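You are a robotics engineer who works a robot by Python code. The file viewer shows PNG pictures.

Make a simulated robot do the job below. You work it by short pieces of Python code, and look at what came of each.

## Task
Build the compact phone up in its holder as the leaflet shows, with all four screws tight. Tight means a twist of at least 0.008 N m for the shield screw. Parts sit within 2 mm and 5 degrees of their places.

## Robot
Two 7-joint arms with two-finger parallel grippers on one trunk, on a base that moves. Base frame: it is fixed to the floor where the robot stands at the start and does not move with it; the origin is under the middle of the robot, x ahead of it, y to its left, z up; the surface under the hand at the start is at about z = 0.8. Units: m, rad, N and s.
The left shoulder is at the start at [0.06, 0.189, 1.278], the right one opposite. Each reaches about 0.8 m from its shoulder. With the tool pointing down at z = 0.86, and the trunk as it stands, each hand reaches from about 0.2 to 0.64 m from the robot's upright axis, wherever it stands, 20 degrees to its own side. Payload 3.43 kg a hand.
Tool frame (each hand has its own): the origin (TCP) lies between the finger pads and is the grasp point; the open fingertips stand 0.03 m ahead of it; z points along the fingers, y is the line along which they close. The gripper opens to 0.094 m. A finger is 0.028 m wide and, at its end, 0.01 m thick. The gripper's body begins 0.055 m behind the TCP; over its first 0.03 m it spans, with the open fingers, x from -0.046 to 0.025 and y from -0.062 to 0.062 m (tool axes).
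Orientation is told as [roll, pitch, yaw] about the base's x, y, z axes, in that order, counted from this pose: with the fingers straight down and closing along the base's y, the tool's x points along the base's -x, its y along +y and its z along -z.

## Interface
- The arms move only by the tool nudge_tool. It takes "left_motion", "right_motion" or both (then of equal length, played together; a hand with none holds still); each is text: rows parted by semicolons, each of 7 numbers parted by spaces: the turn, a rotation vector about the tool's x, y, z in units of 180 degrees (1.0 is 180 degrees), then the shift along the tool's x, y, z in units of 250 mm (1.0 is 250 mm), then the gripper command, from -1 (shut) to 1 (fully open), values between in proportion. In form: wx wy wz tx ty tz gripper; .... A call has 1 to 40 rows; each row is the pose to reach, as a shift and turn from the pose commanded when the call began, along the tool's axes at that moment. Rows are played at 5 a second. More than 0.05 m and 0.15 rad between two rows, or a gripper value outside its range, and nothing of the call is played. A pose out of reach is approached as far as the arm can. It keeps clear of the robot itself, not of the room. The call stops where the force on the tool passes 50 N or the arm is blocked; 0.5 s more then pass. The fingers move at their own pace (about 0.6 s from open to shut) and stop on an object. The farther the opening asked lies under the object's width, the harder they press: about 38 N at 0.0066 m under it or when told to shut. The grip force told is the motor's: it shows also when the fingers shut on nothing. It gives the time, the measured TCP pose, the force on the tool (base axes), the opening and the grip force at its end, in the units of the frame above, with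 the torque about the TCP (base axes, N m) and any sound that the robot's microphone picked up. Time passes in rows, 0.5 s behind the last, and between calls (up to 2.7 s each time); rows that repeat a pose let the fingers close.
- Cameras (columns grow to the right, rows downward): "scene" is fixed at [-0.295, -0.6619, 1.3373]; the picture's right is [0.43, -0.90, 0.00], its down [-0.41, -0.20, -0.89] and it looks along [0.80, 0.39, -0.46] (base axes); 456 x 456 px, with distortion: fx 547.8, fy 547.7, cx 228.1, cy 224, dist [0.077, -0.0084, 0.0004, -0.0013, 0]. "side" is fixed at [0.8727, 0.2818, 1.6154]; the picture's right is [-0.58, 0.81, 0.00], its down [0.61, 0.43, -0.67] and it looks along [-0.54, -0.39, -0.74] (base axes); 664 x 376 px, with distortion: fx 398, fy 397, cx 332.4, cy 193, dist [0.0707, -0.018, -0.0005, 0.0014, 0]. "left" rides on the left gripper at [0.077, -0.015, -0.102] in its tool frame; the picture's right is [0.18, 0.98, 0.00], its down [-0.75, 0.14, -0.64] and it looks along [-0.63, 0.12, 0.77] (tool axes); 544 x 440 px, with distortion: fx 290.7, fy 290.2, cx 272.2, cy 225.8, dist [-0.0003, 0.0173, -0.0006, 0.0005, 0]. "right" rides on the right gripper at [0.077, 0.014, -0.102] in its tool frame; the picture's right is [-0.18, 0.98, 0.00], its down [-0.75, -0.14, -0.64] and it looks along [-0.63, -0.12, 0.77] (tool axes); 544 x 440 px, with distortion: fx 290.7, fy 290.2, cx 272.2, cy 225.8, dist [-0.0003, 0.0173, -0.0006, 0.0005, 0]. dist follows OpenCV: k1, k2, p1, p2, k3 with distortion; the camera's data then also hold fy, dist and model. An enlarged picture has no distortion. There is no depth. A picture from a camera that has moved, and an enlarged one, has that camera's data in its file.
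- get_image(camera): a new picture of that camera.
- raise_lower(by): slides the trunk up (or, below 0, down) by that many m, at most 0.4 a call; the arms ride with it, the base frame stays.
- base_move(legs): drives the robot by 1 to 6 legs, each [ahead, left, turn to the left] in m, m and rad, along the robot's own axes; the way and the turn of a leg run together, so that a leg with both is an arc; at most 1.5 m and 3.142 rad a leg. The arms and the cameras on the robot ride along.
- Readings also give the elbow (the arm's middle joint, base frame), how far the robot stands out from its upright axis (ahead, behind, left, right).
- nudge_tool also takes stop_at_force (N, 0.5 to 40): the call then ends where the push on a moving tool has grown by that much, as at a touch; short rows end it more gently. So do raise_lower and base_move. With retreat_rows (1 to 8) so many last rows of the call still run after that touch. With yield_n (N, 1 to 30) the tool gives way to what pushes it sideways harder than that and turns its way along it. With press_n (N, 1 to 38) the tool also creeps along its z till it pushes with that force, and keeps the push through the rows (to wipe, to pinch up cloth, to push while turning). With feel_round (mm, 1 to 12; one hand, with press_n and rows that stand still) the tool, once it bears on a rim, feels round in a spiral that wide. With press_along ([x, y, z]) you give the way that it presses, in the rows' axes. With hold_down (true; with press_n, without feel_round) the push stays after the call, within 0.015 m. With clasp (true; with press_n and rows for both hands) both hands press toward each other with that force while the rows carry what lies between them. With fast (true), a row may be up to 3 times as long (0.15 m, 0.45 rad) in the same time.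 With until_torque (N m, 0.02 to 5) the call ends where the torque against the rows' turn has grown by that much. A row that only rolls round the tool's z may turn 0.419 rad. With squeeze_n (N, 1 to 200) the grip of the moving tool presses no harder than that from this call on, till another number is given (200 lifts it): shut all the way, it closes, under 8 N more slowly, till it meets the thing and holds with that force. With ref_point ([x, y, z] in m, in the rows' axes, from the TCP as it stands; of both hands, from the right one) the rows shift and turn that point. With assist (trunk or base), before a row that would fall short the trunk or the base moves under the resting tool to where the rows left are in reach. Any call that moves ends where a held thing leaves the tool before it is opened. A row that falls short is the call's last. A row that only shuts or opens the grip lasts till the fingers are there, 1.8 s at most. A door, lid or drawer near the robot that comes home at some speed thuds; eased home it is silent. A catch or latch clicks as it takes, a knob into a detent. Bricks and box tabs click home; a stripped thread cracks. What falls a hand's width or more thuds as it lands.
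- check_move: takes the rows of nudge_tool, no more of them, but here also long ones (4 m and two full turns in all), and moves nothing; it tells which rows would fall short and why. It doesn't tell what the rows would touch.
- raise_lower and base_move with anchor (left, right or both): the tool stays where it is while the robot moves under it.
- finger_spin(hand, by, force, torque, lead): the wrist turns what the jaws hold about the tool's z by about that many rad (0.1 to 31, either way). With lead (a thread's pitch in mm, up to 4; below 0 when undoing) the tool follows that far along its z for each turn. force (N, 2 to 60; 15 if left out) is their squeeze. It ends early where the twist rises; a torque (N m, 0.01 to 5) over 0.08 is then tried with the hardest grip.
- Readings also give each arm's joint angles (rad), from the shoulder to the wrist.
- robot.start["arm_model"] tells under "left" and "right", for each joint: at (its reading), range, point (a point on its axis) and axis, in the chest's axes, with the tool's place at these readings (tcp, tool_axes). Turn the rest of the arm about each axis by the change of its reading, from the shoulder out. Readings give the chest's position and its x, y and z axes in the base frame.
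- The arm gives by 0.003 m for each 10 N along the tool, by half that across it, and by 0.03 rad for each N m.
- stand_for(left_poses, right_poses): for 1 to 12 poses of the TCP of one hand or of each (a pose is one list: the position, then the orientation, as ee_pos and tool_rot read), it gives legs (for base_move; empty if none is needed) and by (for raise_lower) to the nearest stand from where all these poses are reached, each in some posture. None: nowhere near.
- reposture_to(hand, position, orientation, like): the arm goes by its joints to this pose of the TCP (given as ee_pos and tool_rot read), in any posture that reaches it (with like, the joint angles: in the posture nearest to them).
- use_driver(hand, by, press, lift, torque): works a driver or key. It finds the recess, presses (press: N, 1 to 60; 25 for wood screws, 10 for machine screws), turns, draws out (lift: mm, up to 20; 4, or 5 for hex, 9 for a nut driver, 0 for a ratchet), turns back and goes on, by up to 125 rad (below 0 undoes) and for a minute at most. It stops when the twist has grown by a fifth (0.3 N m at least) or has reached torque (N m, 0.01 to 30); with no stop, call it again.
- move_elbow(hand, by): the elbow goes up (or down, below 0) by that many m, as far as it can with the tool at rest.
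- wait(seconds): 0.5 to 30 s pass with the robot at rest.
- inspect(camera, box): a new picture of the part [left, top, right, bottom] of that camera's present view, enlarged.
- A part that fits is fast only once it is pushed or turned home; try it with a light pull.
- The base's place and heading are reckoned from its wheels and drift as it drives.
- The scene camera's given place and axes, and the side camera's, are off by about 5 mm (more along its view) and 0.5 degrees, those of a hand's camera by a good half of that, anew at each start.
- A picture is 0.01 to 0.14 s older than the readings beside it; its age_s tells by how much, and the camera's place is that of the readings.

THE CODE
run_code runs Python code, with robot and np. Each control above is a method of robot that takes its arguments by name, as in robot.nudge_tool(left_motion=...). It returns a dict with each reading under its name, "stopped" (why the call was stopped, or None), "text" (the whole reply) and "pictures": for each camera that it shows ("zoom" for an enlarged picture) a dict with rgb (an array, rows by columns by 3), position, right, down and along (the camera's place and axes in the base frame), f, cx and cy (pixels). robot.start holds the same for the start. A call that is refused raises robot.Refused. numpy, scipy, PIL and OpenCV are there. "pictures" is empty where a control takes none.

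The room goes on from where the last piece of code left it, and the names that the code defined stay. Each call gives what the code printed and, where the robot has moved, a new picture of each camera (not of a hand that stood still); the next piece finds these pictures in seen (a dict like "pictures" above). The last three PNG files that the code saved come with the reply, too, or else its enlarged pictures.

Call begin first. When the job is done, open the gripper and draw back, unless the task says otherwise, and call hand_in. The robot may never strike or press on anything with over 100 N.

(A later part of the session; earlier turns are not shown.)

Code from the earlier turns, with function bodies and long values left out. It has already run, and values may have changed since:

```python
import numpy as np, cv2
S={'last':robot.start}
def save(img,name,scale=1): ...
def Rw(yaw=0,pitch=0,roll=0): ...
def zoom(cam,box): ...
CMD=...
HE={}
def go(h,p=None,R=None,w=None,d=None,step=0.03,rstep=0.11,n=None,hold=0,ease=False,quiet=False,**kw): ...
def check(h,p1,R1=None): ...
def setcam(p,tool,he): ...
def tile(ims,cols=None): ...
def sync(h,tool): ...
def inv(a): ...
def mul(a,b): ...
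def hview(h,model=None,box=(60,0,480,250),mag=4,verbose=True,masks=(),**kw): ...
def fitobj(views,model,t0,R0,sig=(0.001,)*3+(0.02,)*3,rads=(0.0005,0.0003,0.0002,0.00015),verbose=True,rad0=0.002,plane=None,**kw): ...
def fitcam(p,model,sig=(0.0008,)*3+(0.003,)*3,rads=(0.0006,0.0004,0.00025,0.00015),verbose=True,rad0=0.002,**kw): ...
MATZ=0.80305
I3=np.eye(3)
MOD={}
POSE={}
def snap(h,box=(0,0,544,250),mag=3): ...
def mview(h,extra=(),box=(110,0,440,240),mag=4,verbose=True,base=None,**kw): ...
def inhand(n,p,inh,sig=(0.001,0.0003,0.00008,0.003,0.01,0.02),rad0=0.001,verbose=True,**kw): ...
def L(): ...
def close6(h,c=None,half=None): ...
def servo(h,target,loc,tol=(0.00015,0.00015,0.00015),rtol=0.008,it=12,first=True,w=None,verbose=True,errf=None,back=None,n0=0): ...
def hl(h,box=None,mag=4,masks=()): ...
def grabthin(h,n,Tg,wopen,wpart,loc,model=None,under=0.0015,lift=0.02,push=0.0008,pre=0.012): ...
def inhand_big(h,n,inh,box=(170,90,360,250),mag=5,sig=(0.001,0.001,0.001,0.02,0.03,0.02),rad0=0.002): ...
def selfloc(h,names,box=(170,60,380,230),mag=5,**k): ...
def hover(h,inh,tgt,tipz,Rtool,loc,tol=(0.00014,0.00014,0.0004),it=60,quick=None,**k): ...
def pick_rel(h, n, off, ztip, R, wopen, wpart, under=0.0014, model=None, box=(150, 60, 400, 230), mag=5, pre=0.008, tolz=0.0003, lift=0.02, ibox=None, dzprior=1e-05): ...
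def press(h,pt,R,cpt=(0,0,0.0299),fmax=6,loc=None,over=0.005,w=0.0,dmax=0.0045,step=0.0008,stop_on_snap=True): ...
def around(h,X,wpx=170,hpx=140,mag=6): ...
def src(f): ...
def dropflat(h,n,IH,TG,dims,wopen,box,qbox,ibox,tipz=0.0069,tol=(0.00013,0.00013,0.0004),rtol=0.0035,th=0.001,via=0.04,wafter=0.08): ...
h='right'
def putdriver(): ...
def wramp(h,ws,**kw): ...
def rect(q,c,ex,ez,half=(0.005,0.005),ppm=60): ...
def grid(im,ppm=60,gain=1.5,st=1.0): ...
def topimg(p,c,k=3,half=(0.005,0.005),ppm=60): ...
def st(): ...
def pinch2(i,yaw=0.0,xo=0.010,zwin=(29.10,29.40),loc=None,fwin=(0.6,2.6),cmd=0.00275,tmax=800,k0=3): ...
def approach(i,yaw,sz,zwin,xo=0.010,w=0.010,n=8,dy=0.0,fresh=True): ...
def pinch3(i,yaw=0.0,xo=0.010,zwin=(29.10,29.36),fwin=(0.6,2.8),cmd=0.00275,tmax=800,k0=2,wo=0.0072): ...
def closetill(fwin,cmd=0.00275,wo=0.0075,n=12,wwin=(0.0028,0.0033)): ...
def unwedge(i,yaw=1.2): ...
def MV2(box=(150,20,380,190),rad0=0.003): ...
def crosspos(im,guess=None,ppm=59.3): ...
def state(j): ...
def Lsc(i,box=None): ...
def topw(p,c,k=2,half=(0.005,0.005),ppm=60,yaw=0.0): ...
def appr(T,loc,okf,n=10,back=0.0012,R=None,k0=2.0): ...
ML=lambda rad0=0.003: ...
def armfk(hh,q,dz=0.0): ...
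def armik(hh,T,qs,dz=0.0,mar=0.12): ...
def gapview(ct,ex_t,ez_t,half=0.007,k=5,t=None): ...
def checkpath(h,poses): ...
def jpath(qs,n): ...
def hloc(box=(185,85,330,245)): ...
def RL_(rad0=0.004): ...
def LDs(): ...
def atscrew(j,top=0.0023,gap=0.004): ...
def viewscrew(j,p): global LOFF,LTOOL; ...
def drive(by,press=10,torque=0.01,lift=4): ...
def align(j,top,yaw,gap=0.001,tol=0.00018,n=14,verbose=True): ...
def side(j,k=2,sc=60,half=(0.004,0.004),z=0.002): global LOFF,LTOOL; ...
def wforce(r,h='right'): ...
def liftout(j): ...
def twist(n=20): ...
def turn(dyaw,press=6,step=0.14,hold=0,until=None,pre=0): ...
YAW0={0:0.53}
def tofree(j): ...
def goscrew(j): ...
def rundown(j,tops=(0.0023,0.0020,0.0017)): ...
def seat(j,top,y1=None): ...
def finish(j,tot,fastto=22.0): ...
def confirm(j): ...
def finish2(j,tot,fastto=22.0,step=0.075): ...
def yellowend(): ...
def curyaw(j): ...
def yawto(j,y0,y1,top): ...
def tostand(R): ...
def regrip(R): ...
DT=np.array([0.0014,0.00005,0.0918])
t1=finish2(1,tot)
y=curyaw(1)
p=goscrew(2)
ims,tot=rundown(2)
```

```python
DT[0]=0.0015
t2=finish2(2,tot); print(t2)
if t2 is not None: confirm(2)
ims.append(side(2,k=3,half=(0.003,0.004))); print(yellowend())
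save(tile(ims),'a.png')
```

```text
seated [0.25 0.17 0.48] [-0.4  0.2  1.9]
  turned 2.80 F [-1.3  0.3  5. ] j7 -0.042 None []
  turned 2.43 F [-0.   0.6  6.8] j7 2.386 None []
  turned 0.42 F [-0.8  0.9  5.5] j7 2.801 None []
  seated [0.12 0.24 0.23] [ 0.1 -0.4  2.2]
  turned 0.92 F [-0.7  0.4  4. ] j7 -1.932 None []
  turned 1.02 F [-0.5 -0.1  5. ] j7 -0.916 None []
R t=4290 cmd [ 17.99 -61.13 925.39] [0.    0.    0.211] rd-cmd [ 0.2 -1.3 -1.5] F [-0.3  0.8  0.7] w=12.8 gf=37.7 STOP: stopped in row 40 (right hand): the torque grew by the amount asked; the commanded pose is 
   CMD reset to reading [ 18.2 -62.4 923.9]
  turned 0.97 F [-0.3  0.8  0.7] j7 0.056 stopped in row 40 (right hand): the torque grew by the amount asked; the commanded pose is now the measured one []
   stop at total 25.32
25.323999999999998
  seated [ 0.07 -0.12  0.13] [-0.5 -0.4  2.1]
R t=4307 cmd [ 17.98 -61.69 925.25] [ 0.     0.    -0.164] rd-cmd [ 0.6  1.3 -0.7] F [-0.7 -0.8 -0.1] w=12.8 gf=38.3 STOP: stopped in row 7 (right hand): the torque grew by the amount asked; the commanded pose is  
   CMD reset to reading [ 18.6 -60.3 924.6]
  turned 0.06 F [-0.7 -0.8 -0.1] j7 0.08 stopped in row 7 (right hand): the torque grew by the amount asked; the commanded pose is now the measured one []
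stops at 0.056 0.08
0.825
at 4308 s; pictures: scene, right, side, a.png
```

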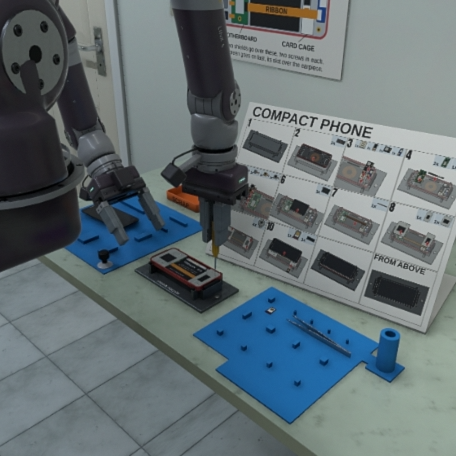

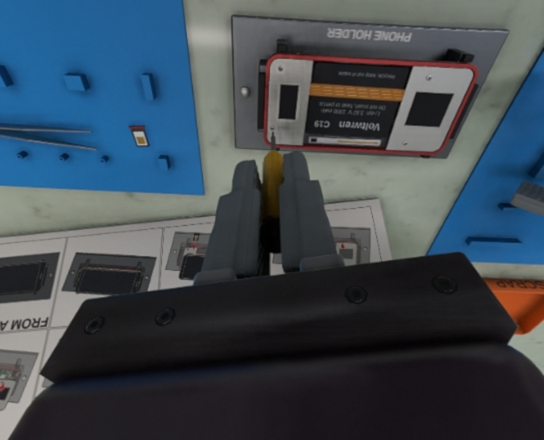

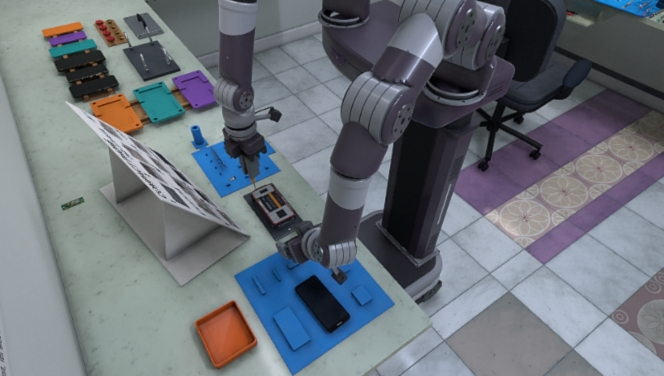

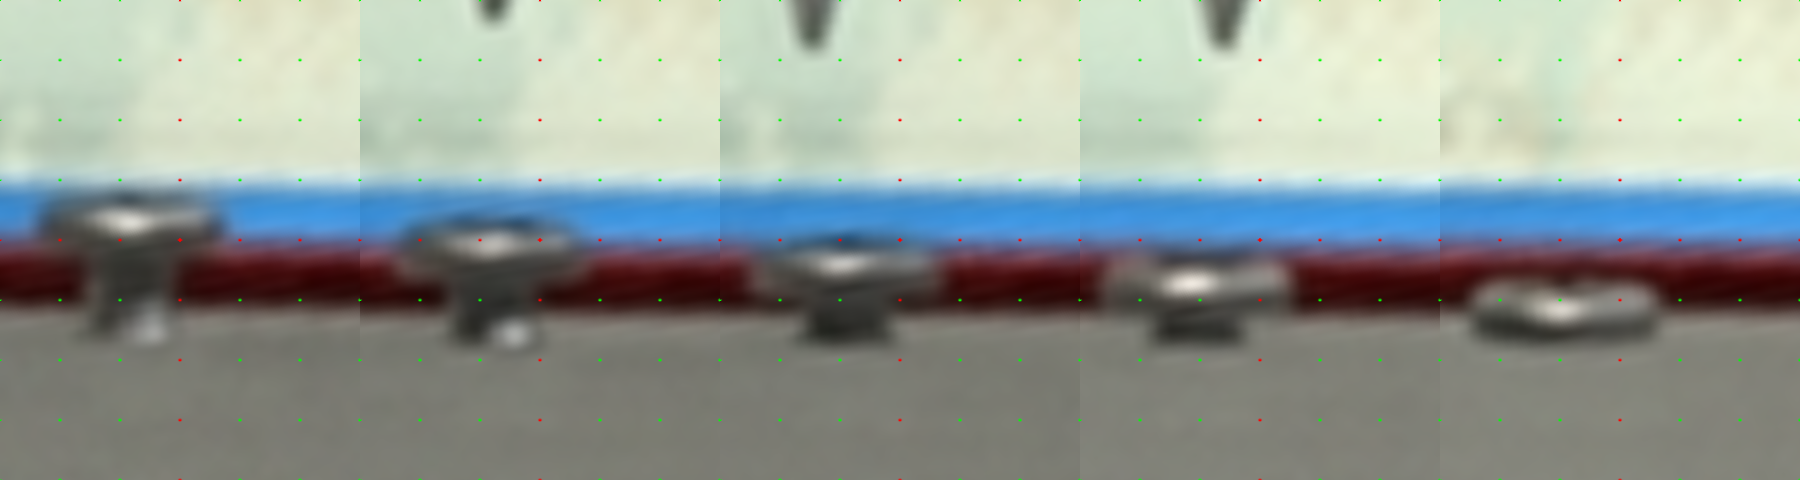

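```python
y=curyaw(2); yawto(2,y,0.0,0.006)
go(h,d=[0,0,0.05],quiet=True)
ims=[side(j,k=4,half=(0.003,0.004)) for j in range(4)]
save(tile(ims),'a.png')
go(h,[0.045,-0.2,0.985],Rw(0),quiet=True)
p=tostand(Rw(0,-0.012))
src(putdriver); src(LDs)
```

```text
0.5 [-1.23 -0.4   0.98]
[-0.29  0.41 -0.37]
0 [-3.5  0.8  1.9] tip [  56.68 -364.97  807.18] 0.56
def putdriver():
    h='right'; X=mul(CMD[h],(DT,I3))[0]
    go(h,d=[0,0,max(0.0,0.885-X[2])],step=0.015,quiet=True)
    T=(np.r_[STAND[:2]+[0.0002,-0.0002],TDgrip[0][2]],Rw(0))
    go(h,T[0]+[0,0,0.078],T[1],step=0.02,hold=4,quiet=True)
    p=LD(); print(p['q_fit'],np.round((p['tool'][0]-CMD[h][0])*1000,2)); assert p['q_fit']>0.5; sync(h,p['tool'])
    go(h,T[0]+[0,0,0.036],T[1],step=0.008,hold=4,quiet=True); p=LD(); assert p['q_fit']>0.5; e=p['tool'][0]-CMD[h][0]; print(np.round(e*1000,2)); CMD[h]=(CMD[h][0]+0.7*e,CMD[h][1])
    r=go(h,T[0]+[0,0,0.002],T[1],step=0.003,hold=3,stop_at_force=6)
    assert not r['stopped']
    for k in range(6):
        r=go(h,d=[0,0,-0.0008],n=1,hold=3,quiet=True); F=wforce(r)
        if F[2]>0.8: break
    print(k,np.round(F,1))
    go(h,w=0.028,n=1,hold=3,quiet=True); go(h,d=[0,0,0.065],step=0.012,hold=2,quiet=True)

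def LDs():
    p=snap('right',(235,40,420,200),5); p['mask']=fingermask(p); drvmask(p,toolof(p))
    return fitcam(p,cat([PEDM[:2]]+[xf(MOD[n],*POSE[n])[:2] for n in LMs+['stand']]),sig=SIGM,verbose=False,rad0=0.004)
at 4322 s; pictures: scene, right, side, a.png
```

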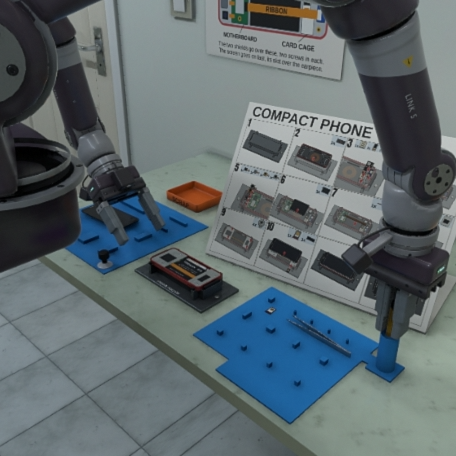

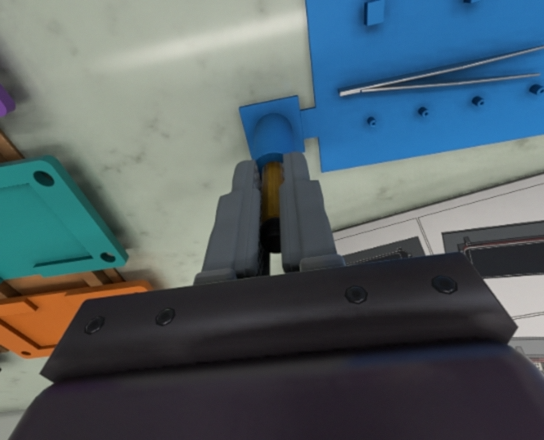

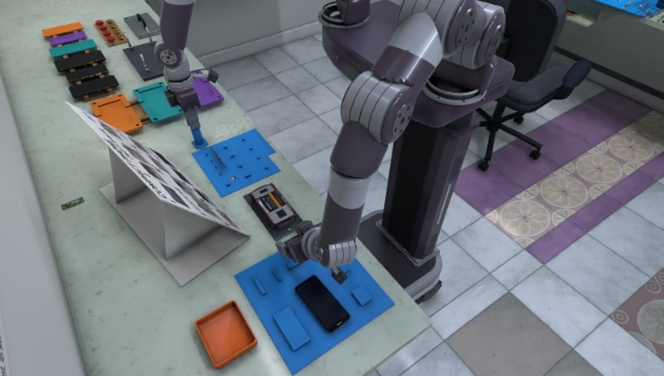

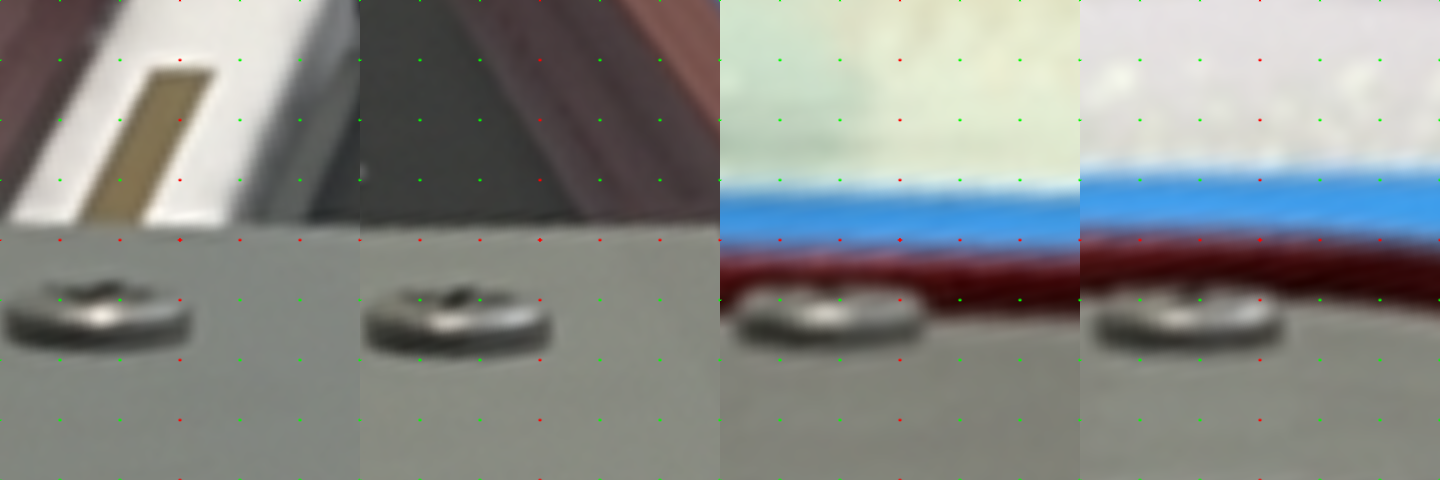

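```python
r=go(h,d=[-0.0012,0,-0.001],n=1,hold=3,quiet=True); print(np.round(wforce(r),1))
wramp(h,[0.028]*4); r=go(h,d=[0,0,0.065],step=0.012,hold=2)
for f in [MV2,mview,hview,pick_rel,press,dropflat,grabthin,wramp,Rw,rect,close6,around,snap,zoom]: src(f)
print(MOD.keys()); print({k:np.round(v[0]*1000,1) for k,v in POSE.items()})
```

```text
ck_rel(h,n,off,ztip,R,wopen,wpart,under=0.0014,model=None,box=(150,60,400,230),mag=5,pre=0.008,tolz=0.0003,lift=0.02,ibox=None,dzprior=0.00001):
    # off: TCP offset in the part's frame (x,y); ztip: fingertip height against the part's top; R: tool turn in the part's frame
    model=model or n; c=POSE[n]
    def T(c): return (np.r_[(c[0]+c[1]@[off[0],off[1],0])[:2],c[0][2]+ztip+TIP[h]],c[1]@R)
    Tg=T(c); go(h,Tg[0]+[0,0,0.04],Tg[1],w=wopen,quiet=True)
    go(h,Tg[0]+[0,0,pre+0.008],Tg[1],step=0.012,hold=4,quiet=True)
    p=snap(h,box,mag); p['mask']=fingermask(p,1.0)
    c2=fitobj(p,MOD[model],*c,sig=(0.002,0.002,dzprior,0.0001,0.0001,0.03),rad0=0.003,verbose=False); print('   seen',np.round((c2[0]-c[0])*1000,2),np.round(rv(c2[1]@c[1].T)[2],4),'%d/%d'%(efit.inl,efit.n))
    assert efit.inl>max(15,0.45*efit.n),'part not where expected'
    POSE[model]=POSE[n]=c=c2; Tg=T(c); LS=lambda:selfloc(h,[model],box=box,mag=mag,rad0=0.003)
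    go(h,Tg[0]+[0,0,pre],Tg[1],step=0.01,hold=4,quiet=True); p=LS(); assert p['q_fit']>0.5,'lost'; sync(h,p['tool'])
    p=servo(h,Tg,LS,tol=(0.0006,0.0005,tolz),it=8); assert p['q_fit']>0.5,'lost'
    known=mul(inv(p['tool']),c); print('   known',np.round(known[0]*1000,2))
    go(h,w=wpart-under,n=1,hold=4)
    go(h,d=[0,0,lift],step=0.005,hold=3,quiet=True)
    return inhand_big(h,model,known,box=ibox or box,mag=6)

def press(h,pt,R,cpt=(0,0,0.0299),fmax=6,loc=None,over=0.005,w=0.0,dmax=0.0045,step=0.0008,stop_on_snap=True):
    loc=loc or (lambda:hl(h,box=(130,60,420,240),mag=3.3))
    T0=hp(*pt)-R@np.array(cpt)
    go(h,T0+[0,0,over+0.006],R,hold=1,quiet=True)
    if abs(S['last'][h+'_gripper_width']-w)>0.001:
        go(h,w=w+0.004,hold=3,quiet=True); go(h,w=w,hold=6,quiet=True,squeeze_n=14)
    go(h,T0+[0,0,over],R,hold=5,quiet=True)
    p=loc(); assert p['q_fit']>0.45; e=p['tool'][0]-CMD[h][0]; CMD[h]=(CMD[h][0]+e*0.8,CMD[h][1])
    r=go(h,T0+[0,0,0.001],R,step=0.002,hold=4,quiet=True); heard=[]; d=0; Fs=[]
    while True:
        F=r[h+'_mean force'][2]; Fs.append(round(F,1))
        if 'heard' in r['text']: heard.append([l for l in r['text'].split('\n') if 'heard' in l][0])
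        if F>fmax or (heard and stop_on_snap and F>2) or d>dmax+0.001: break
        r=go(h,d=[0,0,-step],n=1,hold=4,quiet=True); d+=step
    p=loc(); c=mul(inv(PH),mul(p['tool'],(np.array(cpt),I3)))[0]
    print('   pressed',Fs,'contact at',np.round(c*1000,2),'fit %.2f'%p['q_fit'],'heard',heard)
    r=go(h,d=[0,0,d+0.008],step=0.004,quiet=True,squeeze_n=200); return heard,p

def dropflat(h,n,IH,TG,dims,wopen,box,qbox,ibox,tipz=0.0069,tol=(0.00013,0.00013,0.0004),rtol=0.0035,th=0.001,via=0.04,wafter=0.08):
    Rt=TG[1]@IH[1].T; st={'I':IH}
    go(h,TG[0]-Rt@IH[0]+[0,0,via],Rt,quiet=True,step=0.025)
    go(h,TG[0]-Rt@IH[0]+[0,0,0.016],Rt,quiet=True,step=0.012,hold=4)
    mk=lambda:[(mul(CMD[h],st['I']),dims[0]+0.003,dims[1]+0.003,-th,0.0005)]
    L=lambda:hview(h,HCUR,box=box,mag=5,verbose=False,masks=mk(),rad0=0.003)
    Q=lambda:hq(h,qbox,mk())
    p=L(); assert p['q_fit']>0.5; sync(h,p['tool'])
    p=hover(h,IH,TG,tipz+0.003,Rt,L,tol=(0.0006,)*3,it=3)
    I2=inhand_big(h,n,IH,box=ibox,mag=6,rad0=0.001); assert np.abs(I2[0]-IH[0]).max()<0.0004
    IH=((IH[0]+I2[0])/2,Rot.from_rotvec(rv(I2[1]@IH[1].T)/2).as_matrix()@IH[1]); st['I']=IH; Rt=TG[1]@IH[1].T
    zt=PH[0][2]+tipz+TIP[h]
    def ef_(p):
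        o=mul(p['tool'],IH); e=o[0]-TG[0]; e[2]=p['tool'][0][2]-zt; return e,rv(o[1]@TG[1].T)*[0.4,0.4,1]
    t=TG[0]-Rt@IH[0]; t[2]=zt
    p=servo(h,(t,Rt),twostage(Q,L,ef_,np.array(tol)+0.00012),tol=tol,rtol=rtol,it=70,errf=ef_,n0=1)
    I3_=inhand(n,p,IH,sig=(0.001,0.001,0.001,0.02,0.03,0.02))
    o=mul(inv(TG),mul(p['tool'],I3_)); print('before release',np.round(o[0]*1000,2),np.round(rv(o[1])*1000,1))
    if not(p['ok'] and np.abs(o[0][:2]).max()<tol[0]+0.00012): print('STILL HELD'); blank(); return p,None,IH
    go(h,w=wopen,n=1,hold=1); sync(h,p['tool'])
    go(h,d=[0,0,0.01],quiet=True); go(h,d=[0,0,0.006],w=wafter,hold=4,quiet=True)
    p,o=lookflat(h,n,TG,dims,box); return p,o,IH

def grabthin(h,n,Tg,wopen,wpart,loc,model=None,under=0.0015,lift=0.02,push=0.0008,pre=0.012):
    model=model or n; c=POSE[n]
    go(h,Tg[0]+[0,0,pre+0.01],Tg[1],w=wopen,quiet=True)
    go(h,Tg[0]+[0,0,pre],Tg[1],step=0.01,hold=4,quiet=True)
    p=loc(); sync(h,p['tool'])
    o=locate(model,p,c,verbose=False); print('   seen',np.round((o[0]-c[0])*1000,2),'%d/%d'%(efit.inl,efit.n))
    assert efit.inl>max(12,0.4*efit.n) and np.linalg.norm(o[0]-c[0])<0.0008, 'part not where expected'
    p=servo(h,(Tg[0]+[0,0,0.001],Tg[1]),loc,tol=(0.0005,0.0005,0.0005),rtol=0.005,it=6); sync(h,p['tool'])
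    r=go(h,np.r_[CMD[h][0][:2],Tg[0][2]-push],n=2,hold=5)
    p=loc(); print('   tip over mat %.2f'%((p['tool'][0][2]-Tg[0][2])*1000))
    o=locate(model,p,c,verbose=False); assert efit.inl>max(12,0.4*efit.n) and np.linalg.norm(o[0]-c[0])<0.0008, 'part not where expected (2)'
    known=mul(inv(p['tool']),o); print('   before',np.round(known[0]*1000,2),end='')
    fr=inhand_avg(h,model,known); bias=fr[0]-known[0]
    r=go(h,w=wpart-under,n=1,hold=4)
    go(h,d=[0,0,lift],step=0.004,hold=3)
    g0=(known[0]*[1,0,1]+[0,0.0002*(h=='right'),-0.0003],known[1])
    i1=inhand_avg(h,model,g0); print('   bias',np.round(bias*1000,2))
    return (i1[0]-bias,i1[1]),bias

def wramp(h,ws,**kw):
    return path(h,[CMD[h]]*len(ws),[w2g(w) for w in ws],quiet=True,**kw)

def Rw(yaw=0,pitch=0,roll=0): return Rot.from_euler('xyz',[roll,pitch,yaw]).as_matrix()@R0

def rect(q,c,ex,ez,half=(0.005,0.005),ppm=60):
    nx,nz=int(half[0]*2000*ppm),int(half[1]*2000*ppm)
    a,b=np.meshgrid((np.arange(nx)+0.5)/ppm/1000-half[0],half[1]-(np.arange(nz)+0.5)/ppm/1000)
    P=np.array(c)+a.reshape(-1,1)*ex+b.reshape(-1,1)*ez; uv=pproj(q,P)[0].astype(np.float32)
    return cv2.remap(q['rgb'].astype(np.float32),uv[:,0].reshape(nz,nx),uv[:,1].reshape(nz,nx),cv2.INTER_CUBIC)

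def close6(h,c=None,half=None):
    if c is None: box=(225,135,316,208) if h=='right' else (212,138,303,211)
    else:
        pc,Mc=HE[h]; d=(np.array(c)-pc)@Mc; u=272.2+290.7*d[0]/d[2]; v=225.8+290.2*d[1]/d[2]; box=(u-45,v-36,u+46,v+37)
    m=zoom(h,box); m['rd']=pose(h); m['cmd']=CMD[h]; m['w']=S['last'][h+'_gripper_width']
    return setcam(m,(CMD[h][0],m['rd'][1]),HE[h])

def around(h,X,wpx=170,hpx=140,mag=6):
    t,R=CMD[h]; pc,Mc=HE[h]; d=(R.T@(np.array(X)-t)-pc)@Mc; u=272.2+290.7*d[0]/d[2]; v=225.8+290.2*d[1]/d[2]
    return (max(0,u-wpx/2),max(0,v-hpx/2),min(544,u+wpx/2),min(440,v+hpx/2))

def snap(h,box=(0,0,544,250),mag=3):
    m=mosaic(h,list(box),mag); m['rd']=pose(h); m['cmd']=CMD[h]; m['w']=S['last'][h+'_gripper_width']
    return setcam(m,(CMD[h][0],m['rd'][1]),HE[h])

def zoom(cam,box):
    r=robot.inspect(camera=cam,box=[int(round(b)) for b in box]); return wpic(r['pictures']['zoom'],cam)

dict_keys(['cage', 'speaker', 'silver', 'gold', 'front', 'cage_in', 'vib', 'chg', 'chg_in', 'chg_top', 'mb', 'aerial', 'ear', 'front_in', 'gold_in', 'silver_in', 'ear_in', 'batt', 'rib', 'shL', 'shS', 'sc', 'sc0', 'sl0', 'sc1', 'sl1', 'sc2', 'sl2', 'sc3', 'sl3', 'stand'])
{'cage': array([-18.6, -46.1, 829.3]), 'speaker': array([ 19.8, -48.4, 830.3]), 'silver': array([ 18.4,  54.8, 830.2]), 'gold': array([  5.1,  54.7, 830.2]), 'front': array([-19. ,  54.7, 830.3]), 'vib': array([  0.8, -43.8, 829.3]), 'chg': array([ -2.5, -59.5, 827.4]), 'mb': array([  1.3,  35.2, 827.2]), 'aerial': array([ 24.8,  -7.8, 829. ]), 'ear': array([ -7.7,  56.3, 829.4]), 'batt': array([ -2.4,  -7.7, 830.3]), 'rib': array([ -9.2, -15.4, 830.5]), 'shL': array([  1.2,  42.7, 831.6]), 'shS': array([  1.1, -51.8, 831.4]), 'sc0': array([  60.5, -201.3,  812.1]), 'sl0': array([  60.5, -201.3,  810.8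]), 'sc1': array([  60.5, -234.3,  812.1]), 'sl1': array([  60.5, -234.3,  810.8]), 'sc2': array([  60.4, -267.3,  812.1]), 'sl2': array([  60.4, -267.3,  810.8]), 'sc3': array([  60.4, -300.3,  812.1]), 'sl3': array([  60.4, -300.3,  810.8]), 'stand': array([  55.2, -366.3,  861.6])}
at 4326 s; pictures: scene, right, side
```

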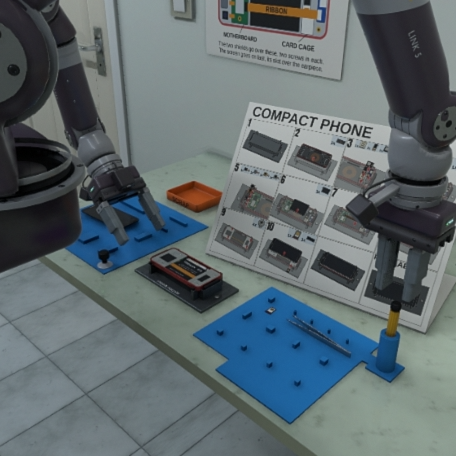

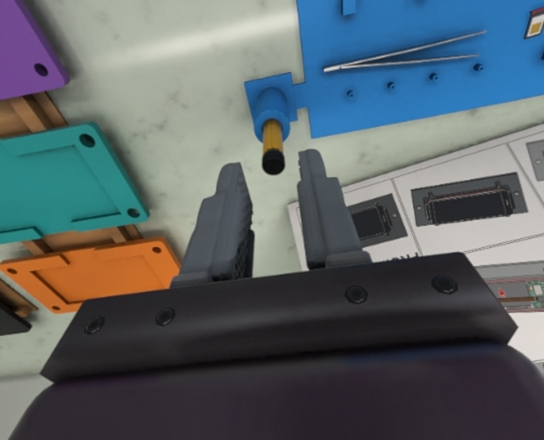

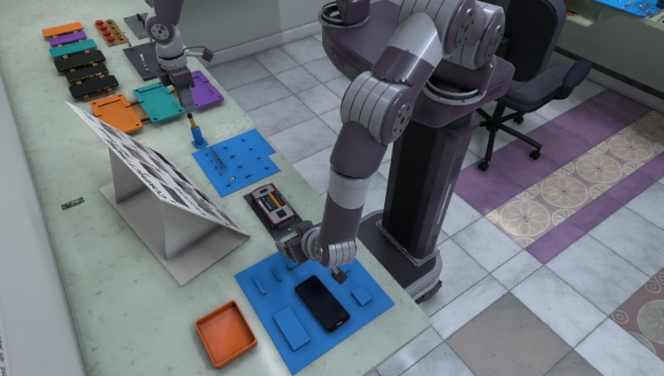

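```python
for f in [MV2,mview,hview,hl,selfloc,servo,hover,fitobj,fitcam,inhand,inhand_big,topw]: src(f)
a=robot.inspect(camera='scene',box=[252,222,328,298])['pictures']['zoom']['rgb']
b=robot.inspect(camera='scene',box=[304,235,380,311])['pictures']['zoom']['rgb']
c=robot.inspect(camera='scene',box=[355,245,445,335])['pictures']['zoom']['rgb']
save(tile([a,b,c]),'a.png',1.4)
```

```text
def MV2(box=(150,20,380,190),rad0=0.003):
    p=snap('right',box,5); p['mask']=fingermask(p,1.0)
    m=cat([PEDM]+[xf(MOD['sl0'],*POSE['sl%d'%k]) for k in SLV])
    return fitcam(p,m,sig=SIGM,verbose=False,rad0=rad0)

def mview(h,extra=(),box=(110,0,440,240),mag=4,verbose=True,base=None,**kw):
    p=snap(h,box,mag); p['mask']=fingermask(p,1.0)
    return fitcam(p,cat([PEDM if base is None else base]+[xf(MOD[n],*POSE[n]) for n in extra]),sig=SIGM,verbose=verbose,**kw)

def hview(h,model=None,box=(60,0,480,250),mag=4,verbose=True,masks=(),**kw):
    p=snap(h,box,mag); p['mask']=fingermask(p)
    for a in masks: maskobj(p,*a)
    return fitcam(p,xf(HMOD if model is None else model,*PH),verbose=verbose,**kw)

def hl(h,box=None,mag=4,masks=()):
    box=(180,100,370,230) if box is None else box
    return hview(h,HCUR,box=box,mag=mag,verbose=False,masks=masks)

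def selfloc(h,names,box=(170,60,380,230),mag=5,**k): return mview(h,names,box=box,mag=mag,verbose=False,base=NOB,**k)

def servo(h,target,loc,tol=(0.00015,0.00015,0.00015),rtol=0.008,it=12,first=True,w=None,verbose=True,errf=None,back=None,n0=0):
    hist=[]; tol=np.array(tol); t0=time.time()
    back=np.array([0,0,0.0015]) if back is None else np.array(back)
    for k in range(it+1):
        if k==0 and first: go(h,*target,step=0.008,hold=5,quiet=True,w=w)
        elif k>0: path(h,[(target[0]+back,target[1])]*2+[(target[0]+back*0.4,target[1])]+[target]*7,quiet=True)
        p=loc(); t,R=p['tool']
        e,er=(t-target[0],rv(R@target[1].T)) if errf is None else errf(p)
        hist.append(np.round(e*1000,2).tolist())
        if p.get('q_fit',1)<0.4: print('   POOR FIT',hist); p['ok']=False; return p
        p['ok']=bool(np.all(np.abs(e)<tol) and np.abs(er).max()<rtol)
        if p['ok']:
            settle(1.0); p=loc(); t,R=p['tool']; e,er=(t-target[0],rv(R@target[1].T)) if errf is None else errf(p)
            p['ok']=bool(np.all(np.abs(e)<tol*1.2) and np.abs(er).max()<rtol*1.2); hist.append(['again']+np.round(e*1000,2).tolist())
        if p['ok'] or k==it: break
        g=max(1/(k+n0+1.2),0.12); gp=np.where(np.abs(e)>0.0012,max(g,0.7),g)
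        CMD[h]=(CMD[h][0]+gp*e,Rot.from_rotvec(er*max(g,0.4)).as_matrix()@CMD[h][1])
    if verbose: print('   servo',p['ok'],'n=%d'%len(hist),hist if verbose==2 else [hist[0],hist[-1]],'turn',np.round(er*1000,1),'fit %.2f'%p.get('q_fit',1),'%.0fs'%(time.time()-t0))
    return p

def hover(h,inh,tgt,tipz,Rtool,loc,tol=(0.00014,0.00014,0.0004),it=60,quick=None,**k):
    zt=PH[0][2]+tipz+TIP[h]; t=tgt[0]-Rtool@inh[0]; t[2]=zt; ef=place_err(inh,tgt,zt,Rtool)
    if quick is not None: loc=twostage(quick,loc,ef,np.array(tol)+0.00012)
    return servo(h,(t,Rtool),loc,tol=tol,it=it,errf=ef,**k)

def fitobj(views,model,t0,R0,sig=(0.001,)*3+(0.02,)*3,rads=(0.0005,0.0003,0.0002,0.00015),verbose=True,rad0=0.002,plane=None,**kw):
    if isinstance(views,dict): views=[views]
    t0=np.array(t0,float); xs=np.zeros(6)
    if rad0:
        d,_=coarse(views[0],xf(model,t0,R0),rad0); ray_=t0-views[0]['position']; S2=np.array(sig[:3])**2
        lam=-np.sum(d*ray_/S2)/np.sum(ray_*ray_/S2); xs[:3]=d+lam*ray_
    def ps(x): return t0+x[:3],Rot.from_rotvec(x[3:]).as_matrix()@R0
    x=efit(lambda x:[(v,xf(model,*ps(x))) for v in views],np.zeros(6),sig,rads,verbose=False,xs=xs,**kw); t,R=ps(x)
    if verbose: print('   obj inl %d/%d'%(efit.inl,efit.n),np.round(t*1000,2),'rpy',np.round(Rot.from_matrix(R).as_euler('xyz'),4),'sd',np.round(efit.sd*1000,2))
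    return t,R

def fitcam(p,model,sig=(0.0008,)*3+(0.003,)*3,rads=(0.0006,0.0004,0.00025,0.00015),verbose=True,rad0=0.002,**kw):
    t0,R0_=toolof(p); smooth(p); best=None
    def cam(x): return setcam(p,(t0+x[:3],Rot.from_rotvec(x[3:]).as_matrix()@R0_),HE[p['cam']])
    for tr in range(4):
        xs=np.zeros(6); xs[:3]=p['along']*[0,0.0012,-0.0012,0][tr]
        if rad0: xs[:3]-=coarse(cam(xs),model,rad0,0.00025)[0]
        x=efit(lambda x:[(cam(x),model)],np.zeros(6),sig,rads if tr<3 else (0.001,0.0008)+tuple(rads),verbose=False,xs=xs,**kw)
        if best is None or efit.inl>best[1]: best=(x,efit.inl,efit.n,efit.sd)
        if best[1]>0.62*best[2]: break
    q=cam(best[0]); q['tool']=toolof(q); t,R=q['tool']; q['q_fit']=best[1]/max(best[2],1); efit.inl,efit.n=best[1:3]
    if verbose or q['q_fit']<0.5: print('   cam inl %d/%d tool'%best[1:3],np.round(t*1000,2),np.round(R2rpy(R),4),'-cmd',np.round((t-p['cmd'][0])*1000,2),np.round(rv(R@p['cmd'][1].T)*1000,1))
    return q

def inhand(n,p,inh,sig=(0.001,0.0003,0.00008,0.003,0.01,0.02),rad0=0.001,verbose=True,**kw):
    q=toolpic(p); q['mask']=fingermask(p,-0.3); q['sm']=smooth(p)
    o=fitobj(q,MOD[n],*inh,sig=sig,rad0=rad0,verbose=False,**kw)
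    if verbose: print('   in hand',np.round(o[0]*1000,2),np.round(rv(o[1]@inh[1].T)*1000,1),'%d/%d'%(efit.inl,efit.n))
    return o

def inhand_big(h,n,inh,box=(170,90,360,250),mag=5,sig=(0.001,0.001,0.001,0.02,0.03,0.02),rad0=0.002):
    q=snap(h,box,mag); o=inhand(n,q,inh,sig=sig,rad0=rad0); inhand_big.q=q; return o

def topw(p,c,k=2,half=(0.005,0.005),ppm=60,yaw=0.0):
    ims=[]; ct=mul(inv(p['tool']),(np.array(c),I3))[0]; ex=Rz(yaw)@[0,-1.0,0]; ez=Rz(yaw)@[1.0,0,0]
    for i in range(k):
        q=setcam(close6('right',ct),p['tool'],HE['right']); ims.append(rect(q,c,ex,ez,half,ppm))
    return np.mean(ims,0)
at 4326 s; pictures: a.png
```

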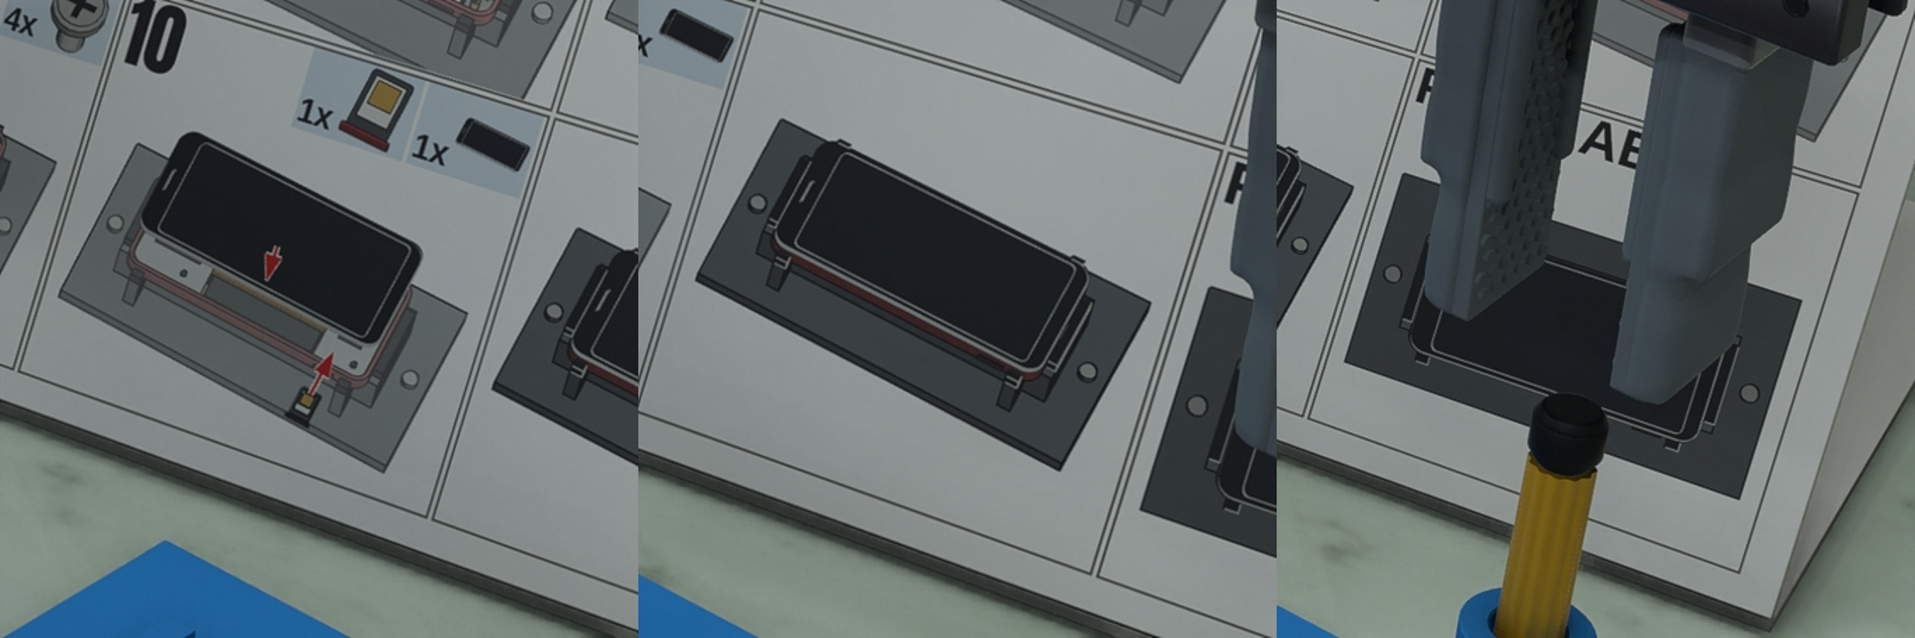

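```python
TR0=np.array([0.0395,-0.168,MATZ+0.001])
r=go(h,[0.03,-0.2,0.95],Rw(0),w=0.06,quiet=True)
r=go(h,[TR0[0]+0.0,TR0[1],0.855],Rw(0),hold=4,quiet=True); print(r['stopped'])
p=MV2(box=(100,20,440,220)); print(p['q_fit'],np.round((p['tool'][0]-CMD[h][0])*1000,2)); sync(h,p['tool'])
TV=[]
def trview(p,k=3):
    ct=mul(inv(p['tool']),(TR0,I3))[0]; qs=[close6(h,ct) for i in range(k)]
    q=setcam(qs[0],p['tool'],HE[h]); q['rgb']=np.mean([a['rgb'] for a in qs],0).astype(np.uint8); q.pop('sm',None); return q
q=trview(p); TV.append(q)
im=rect(q,TR0,np.array([0,-1.0,0]),np.array([1.0,0,0]),(0.011,0.012),40)
save(grid(im,40,gain=1.3),'a.png')
```

```text
None
0.777027027027027 [-0.13 -0.07  0.48]
at 4329 s; pictures: scene, right, side, a.png
```

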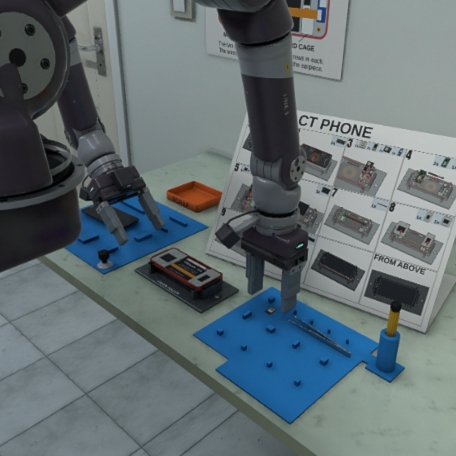

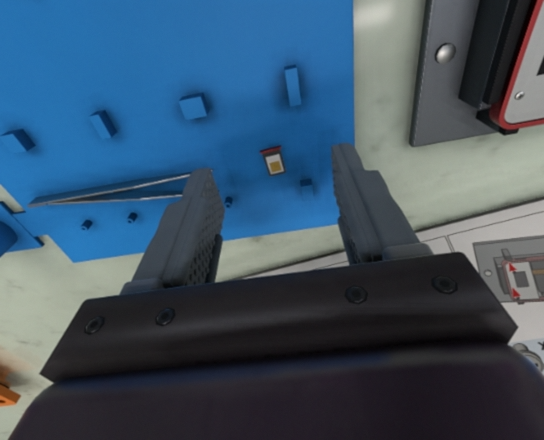

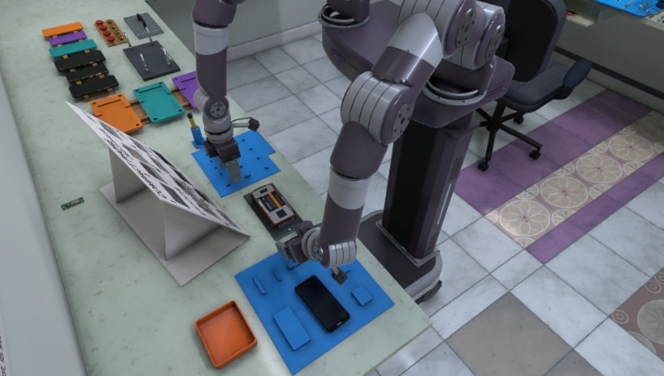

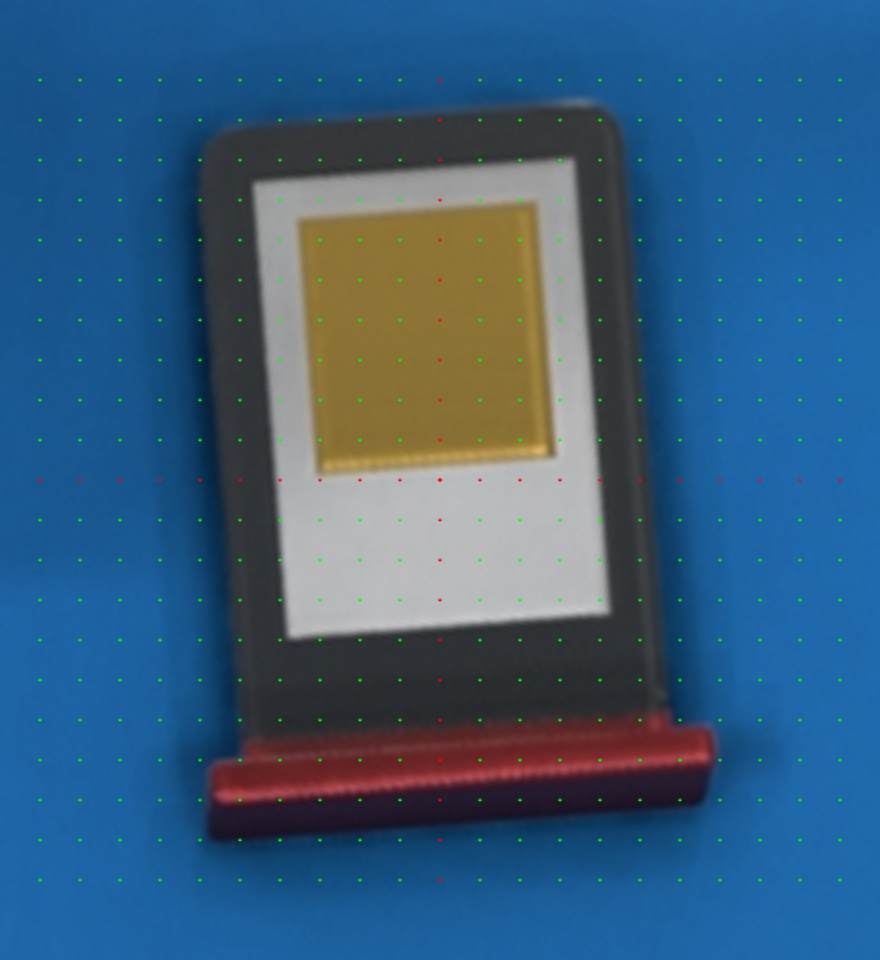

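```python
r=go(h,[TR0[0],TR0[1],0.87],Rw(1.57),quiet=True)
p=None
r=go(h,[TR0[0]-0.012,TR0[1]+0.015,0.850],Rw(1.57,-0.6),hold=4,quiet=True); print(r['stopped'])
p=MV2(box=(100,40,440,260)); print(p['q_fit'],np.round((p['tool'][0]-CMD[h][0])*1000,2))
q=trview(p); TV.append(q); print(q['position'])
im=rect(q,TR0,np.array([1.0,0,0]),np.array([0,0,1.0]),(0.012,0.006),60)
save(grid(im,60,gain=1.5),'a.png')
```

```text
None
   cam inl 52/119 tool [  28.45 -152.62  848.94] [-0.0052 -0.599   1.576 ] -cmd [ 0.95  0.38 -1.06] [-1.  -4.3  3. ]
0.4369747899159664 [ 0.95  0.38 -1.06]
[ 0.0148 -0.2744  0.8902]
at 4335 s; pictures: scene, right, side, a.png
```

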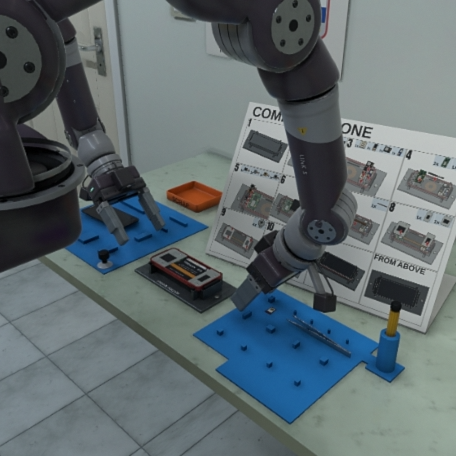

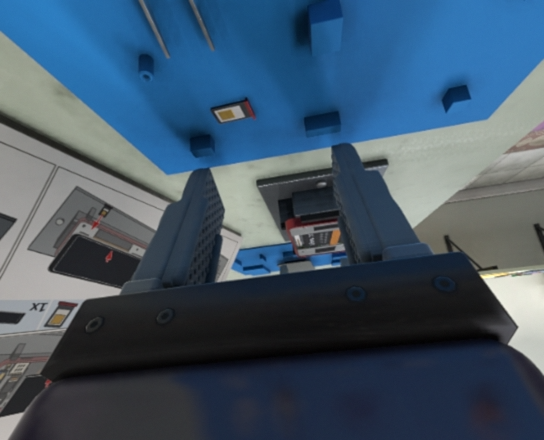

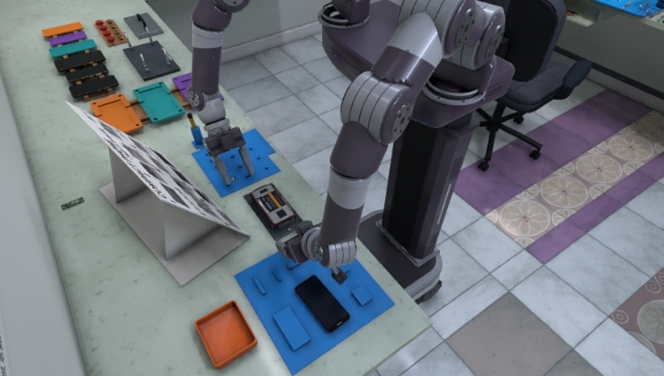

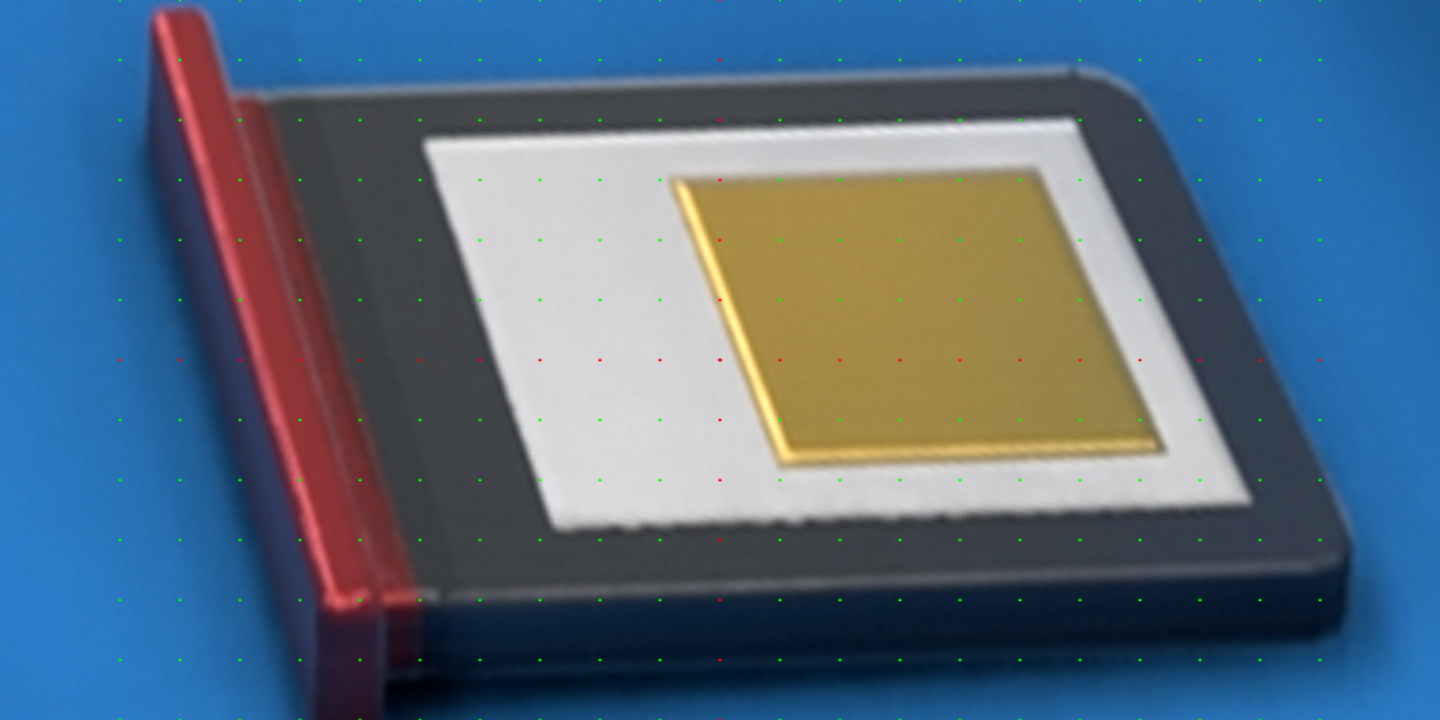

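```python
im=rect(q,TR0,np.array([1.0,0,0]),np.array([0,0,1.0]),(0.012,0.008),50); save(grid(im,50,gain=1.8),'b.png')
r=go(h,[TR0[0],TR0[1],0.90],Rw(1.57),quiet=True)
r=go(h,[-0.02,-0.06,0.90],Rw(0),w=0.08,quiet=True)
for pit in (-0.3,-0.5,-0.6,-0.7,-0.8):
    print(pit,check(h,[-0.03,-0.05,0.865],Rw(0,pit))[:200])
print(S['last']['text'])
```

```text
-0.3 every row is in reach
-0.5 every row is in reach
-0.6 every row is in reach
-0.7 every row is in reach
-0.8 every row is in reach
time: 4339.8
left_ee_pos: [0.4797, -0.097, 0.858]
left_tool_rot: [-0.002, -0.796, -1.91]
left_force: [0.0, 0.7, 0.3]
left_wrist_torque: [-0.02, -0.01, 0.0]
left_gripper_width: 0.0747
left_gripper_force: 0.2
left_joint angles: [0.276, 1.072, 0.815, 1.018, 1.087, 0.885, -2.845]
left_elbow: [0.4293, 0.0465, 1.2564]
right_ee_pos: [0.3773, -0.2863, 0.8995]
right_tool_rot: [0.0, 0.002, -0.336]
right_force: [0.0, -0.5, 0.0]
right_wrist_torque: [0.03, 0.02, 0.02]
right_gripper_width: 0.0795
right_gripper_force: 0.1
right_joint angles: [-0.351, 0.735, 0.709, 1.525, 0.005, 0.173, 0.351]
right_elbow: [0.294, -0.2906, 1.3663]
right joints allow a turn about the tool's z of: [2.618, -3.316]
trunk travel left (down, up): [-0.835, 0.155]
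robot x, y, heading: [0.0306, -0.0965, -0.331]
stands out: [0.476, 0.245, 0.349, 0.272]
chest position: [0.034, -0.095, 1.2632]
chest axes: [[0.9451, -0.3267, -0.0019], [0.3267, 0.9451, -0.0008], [0.0021, 0.0001, 1.0]]
at 4340 s; pictures: scene, right, side, b.png
```

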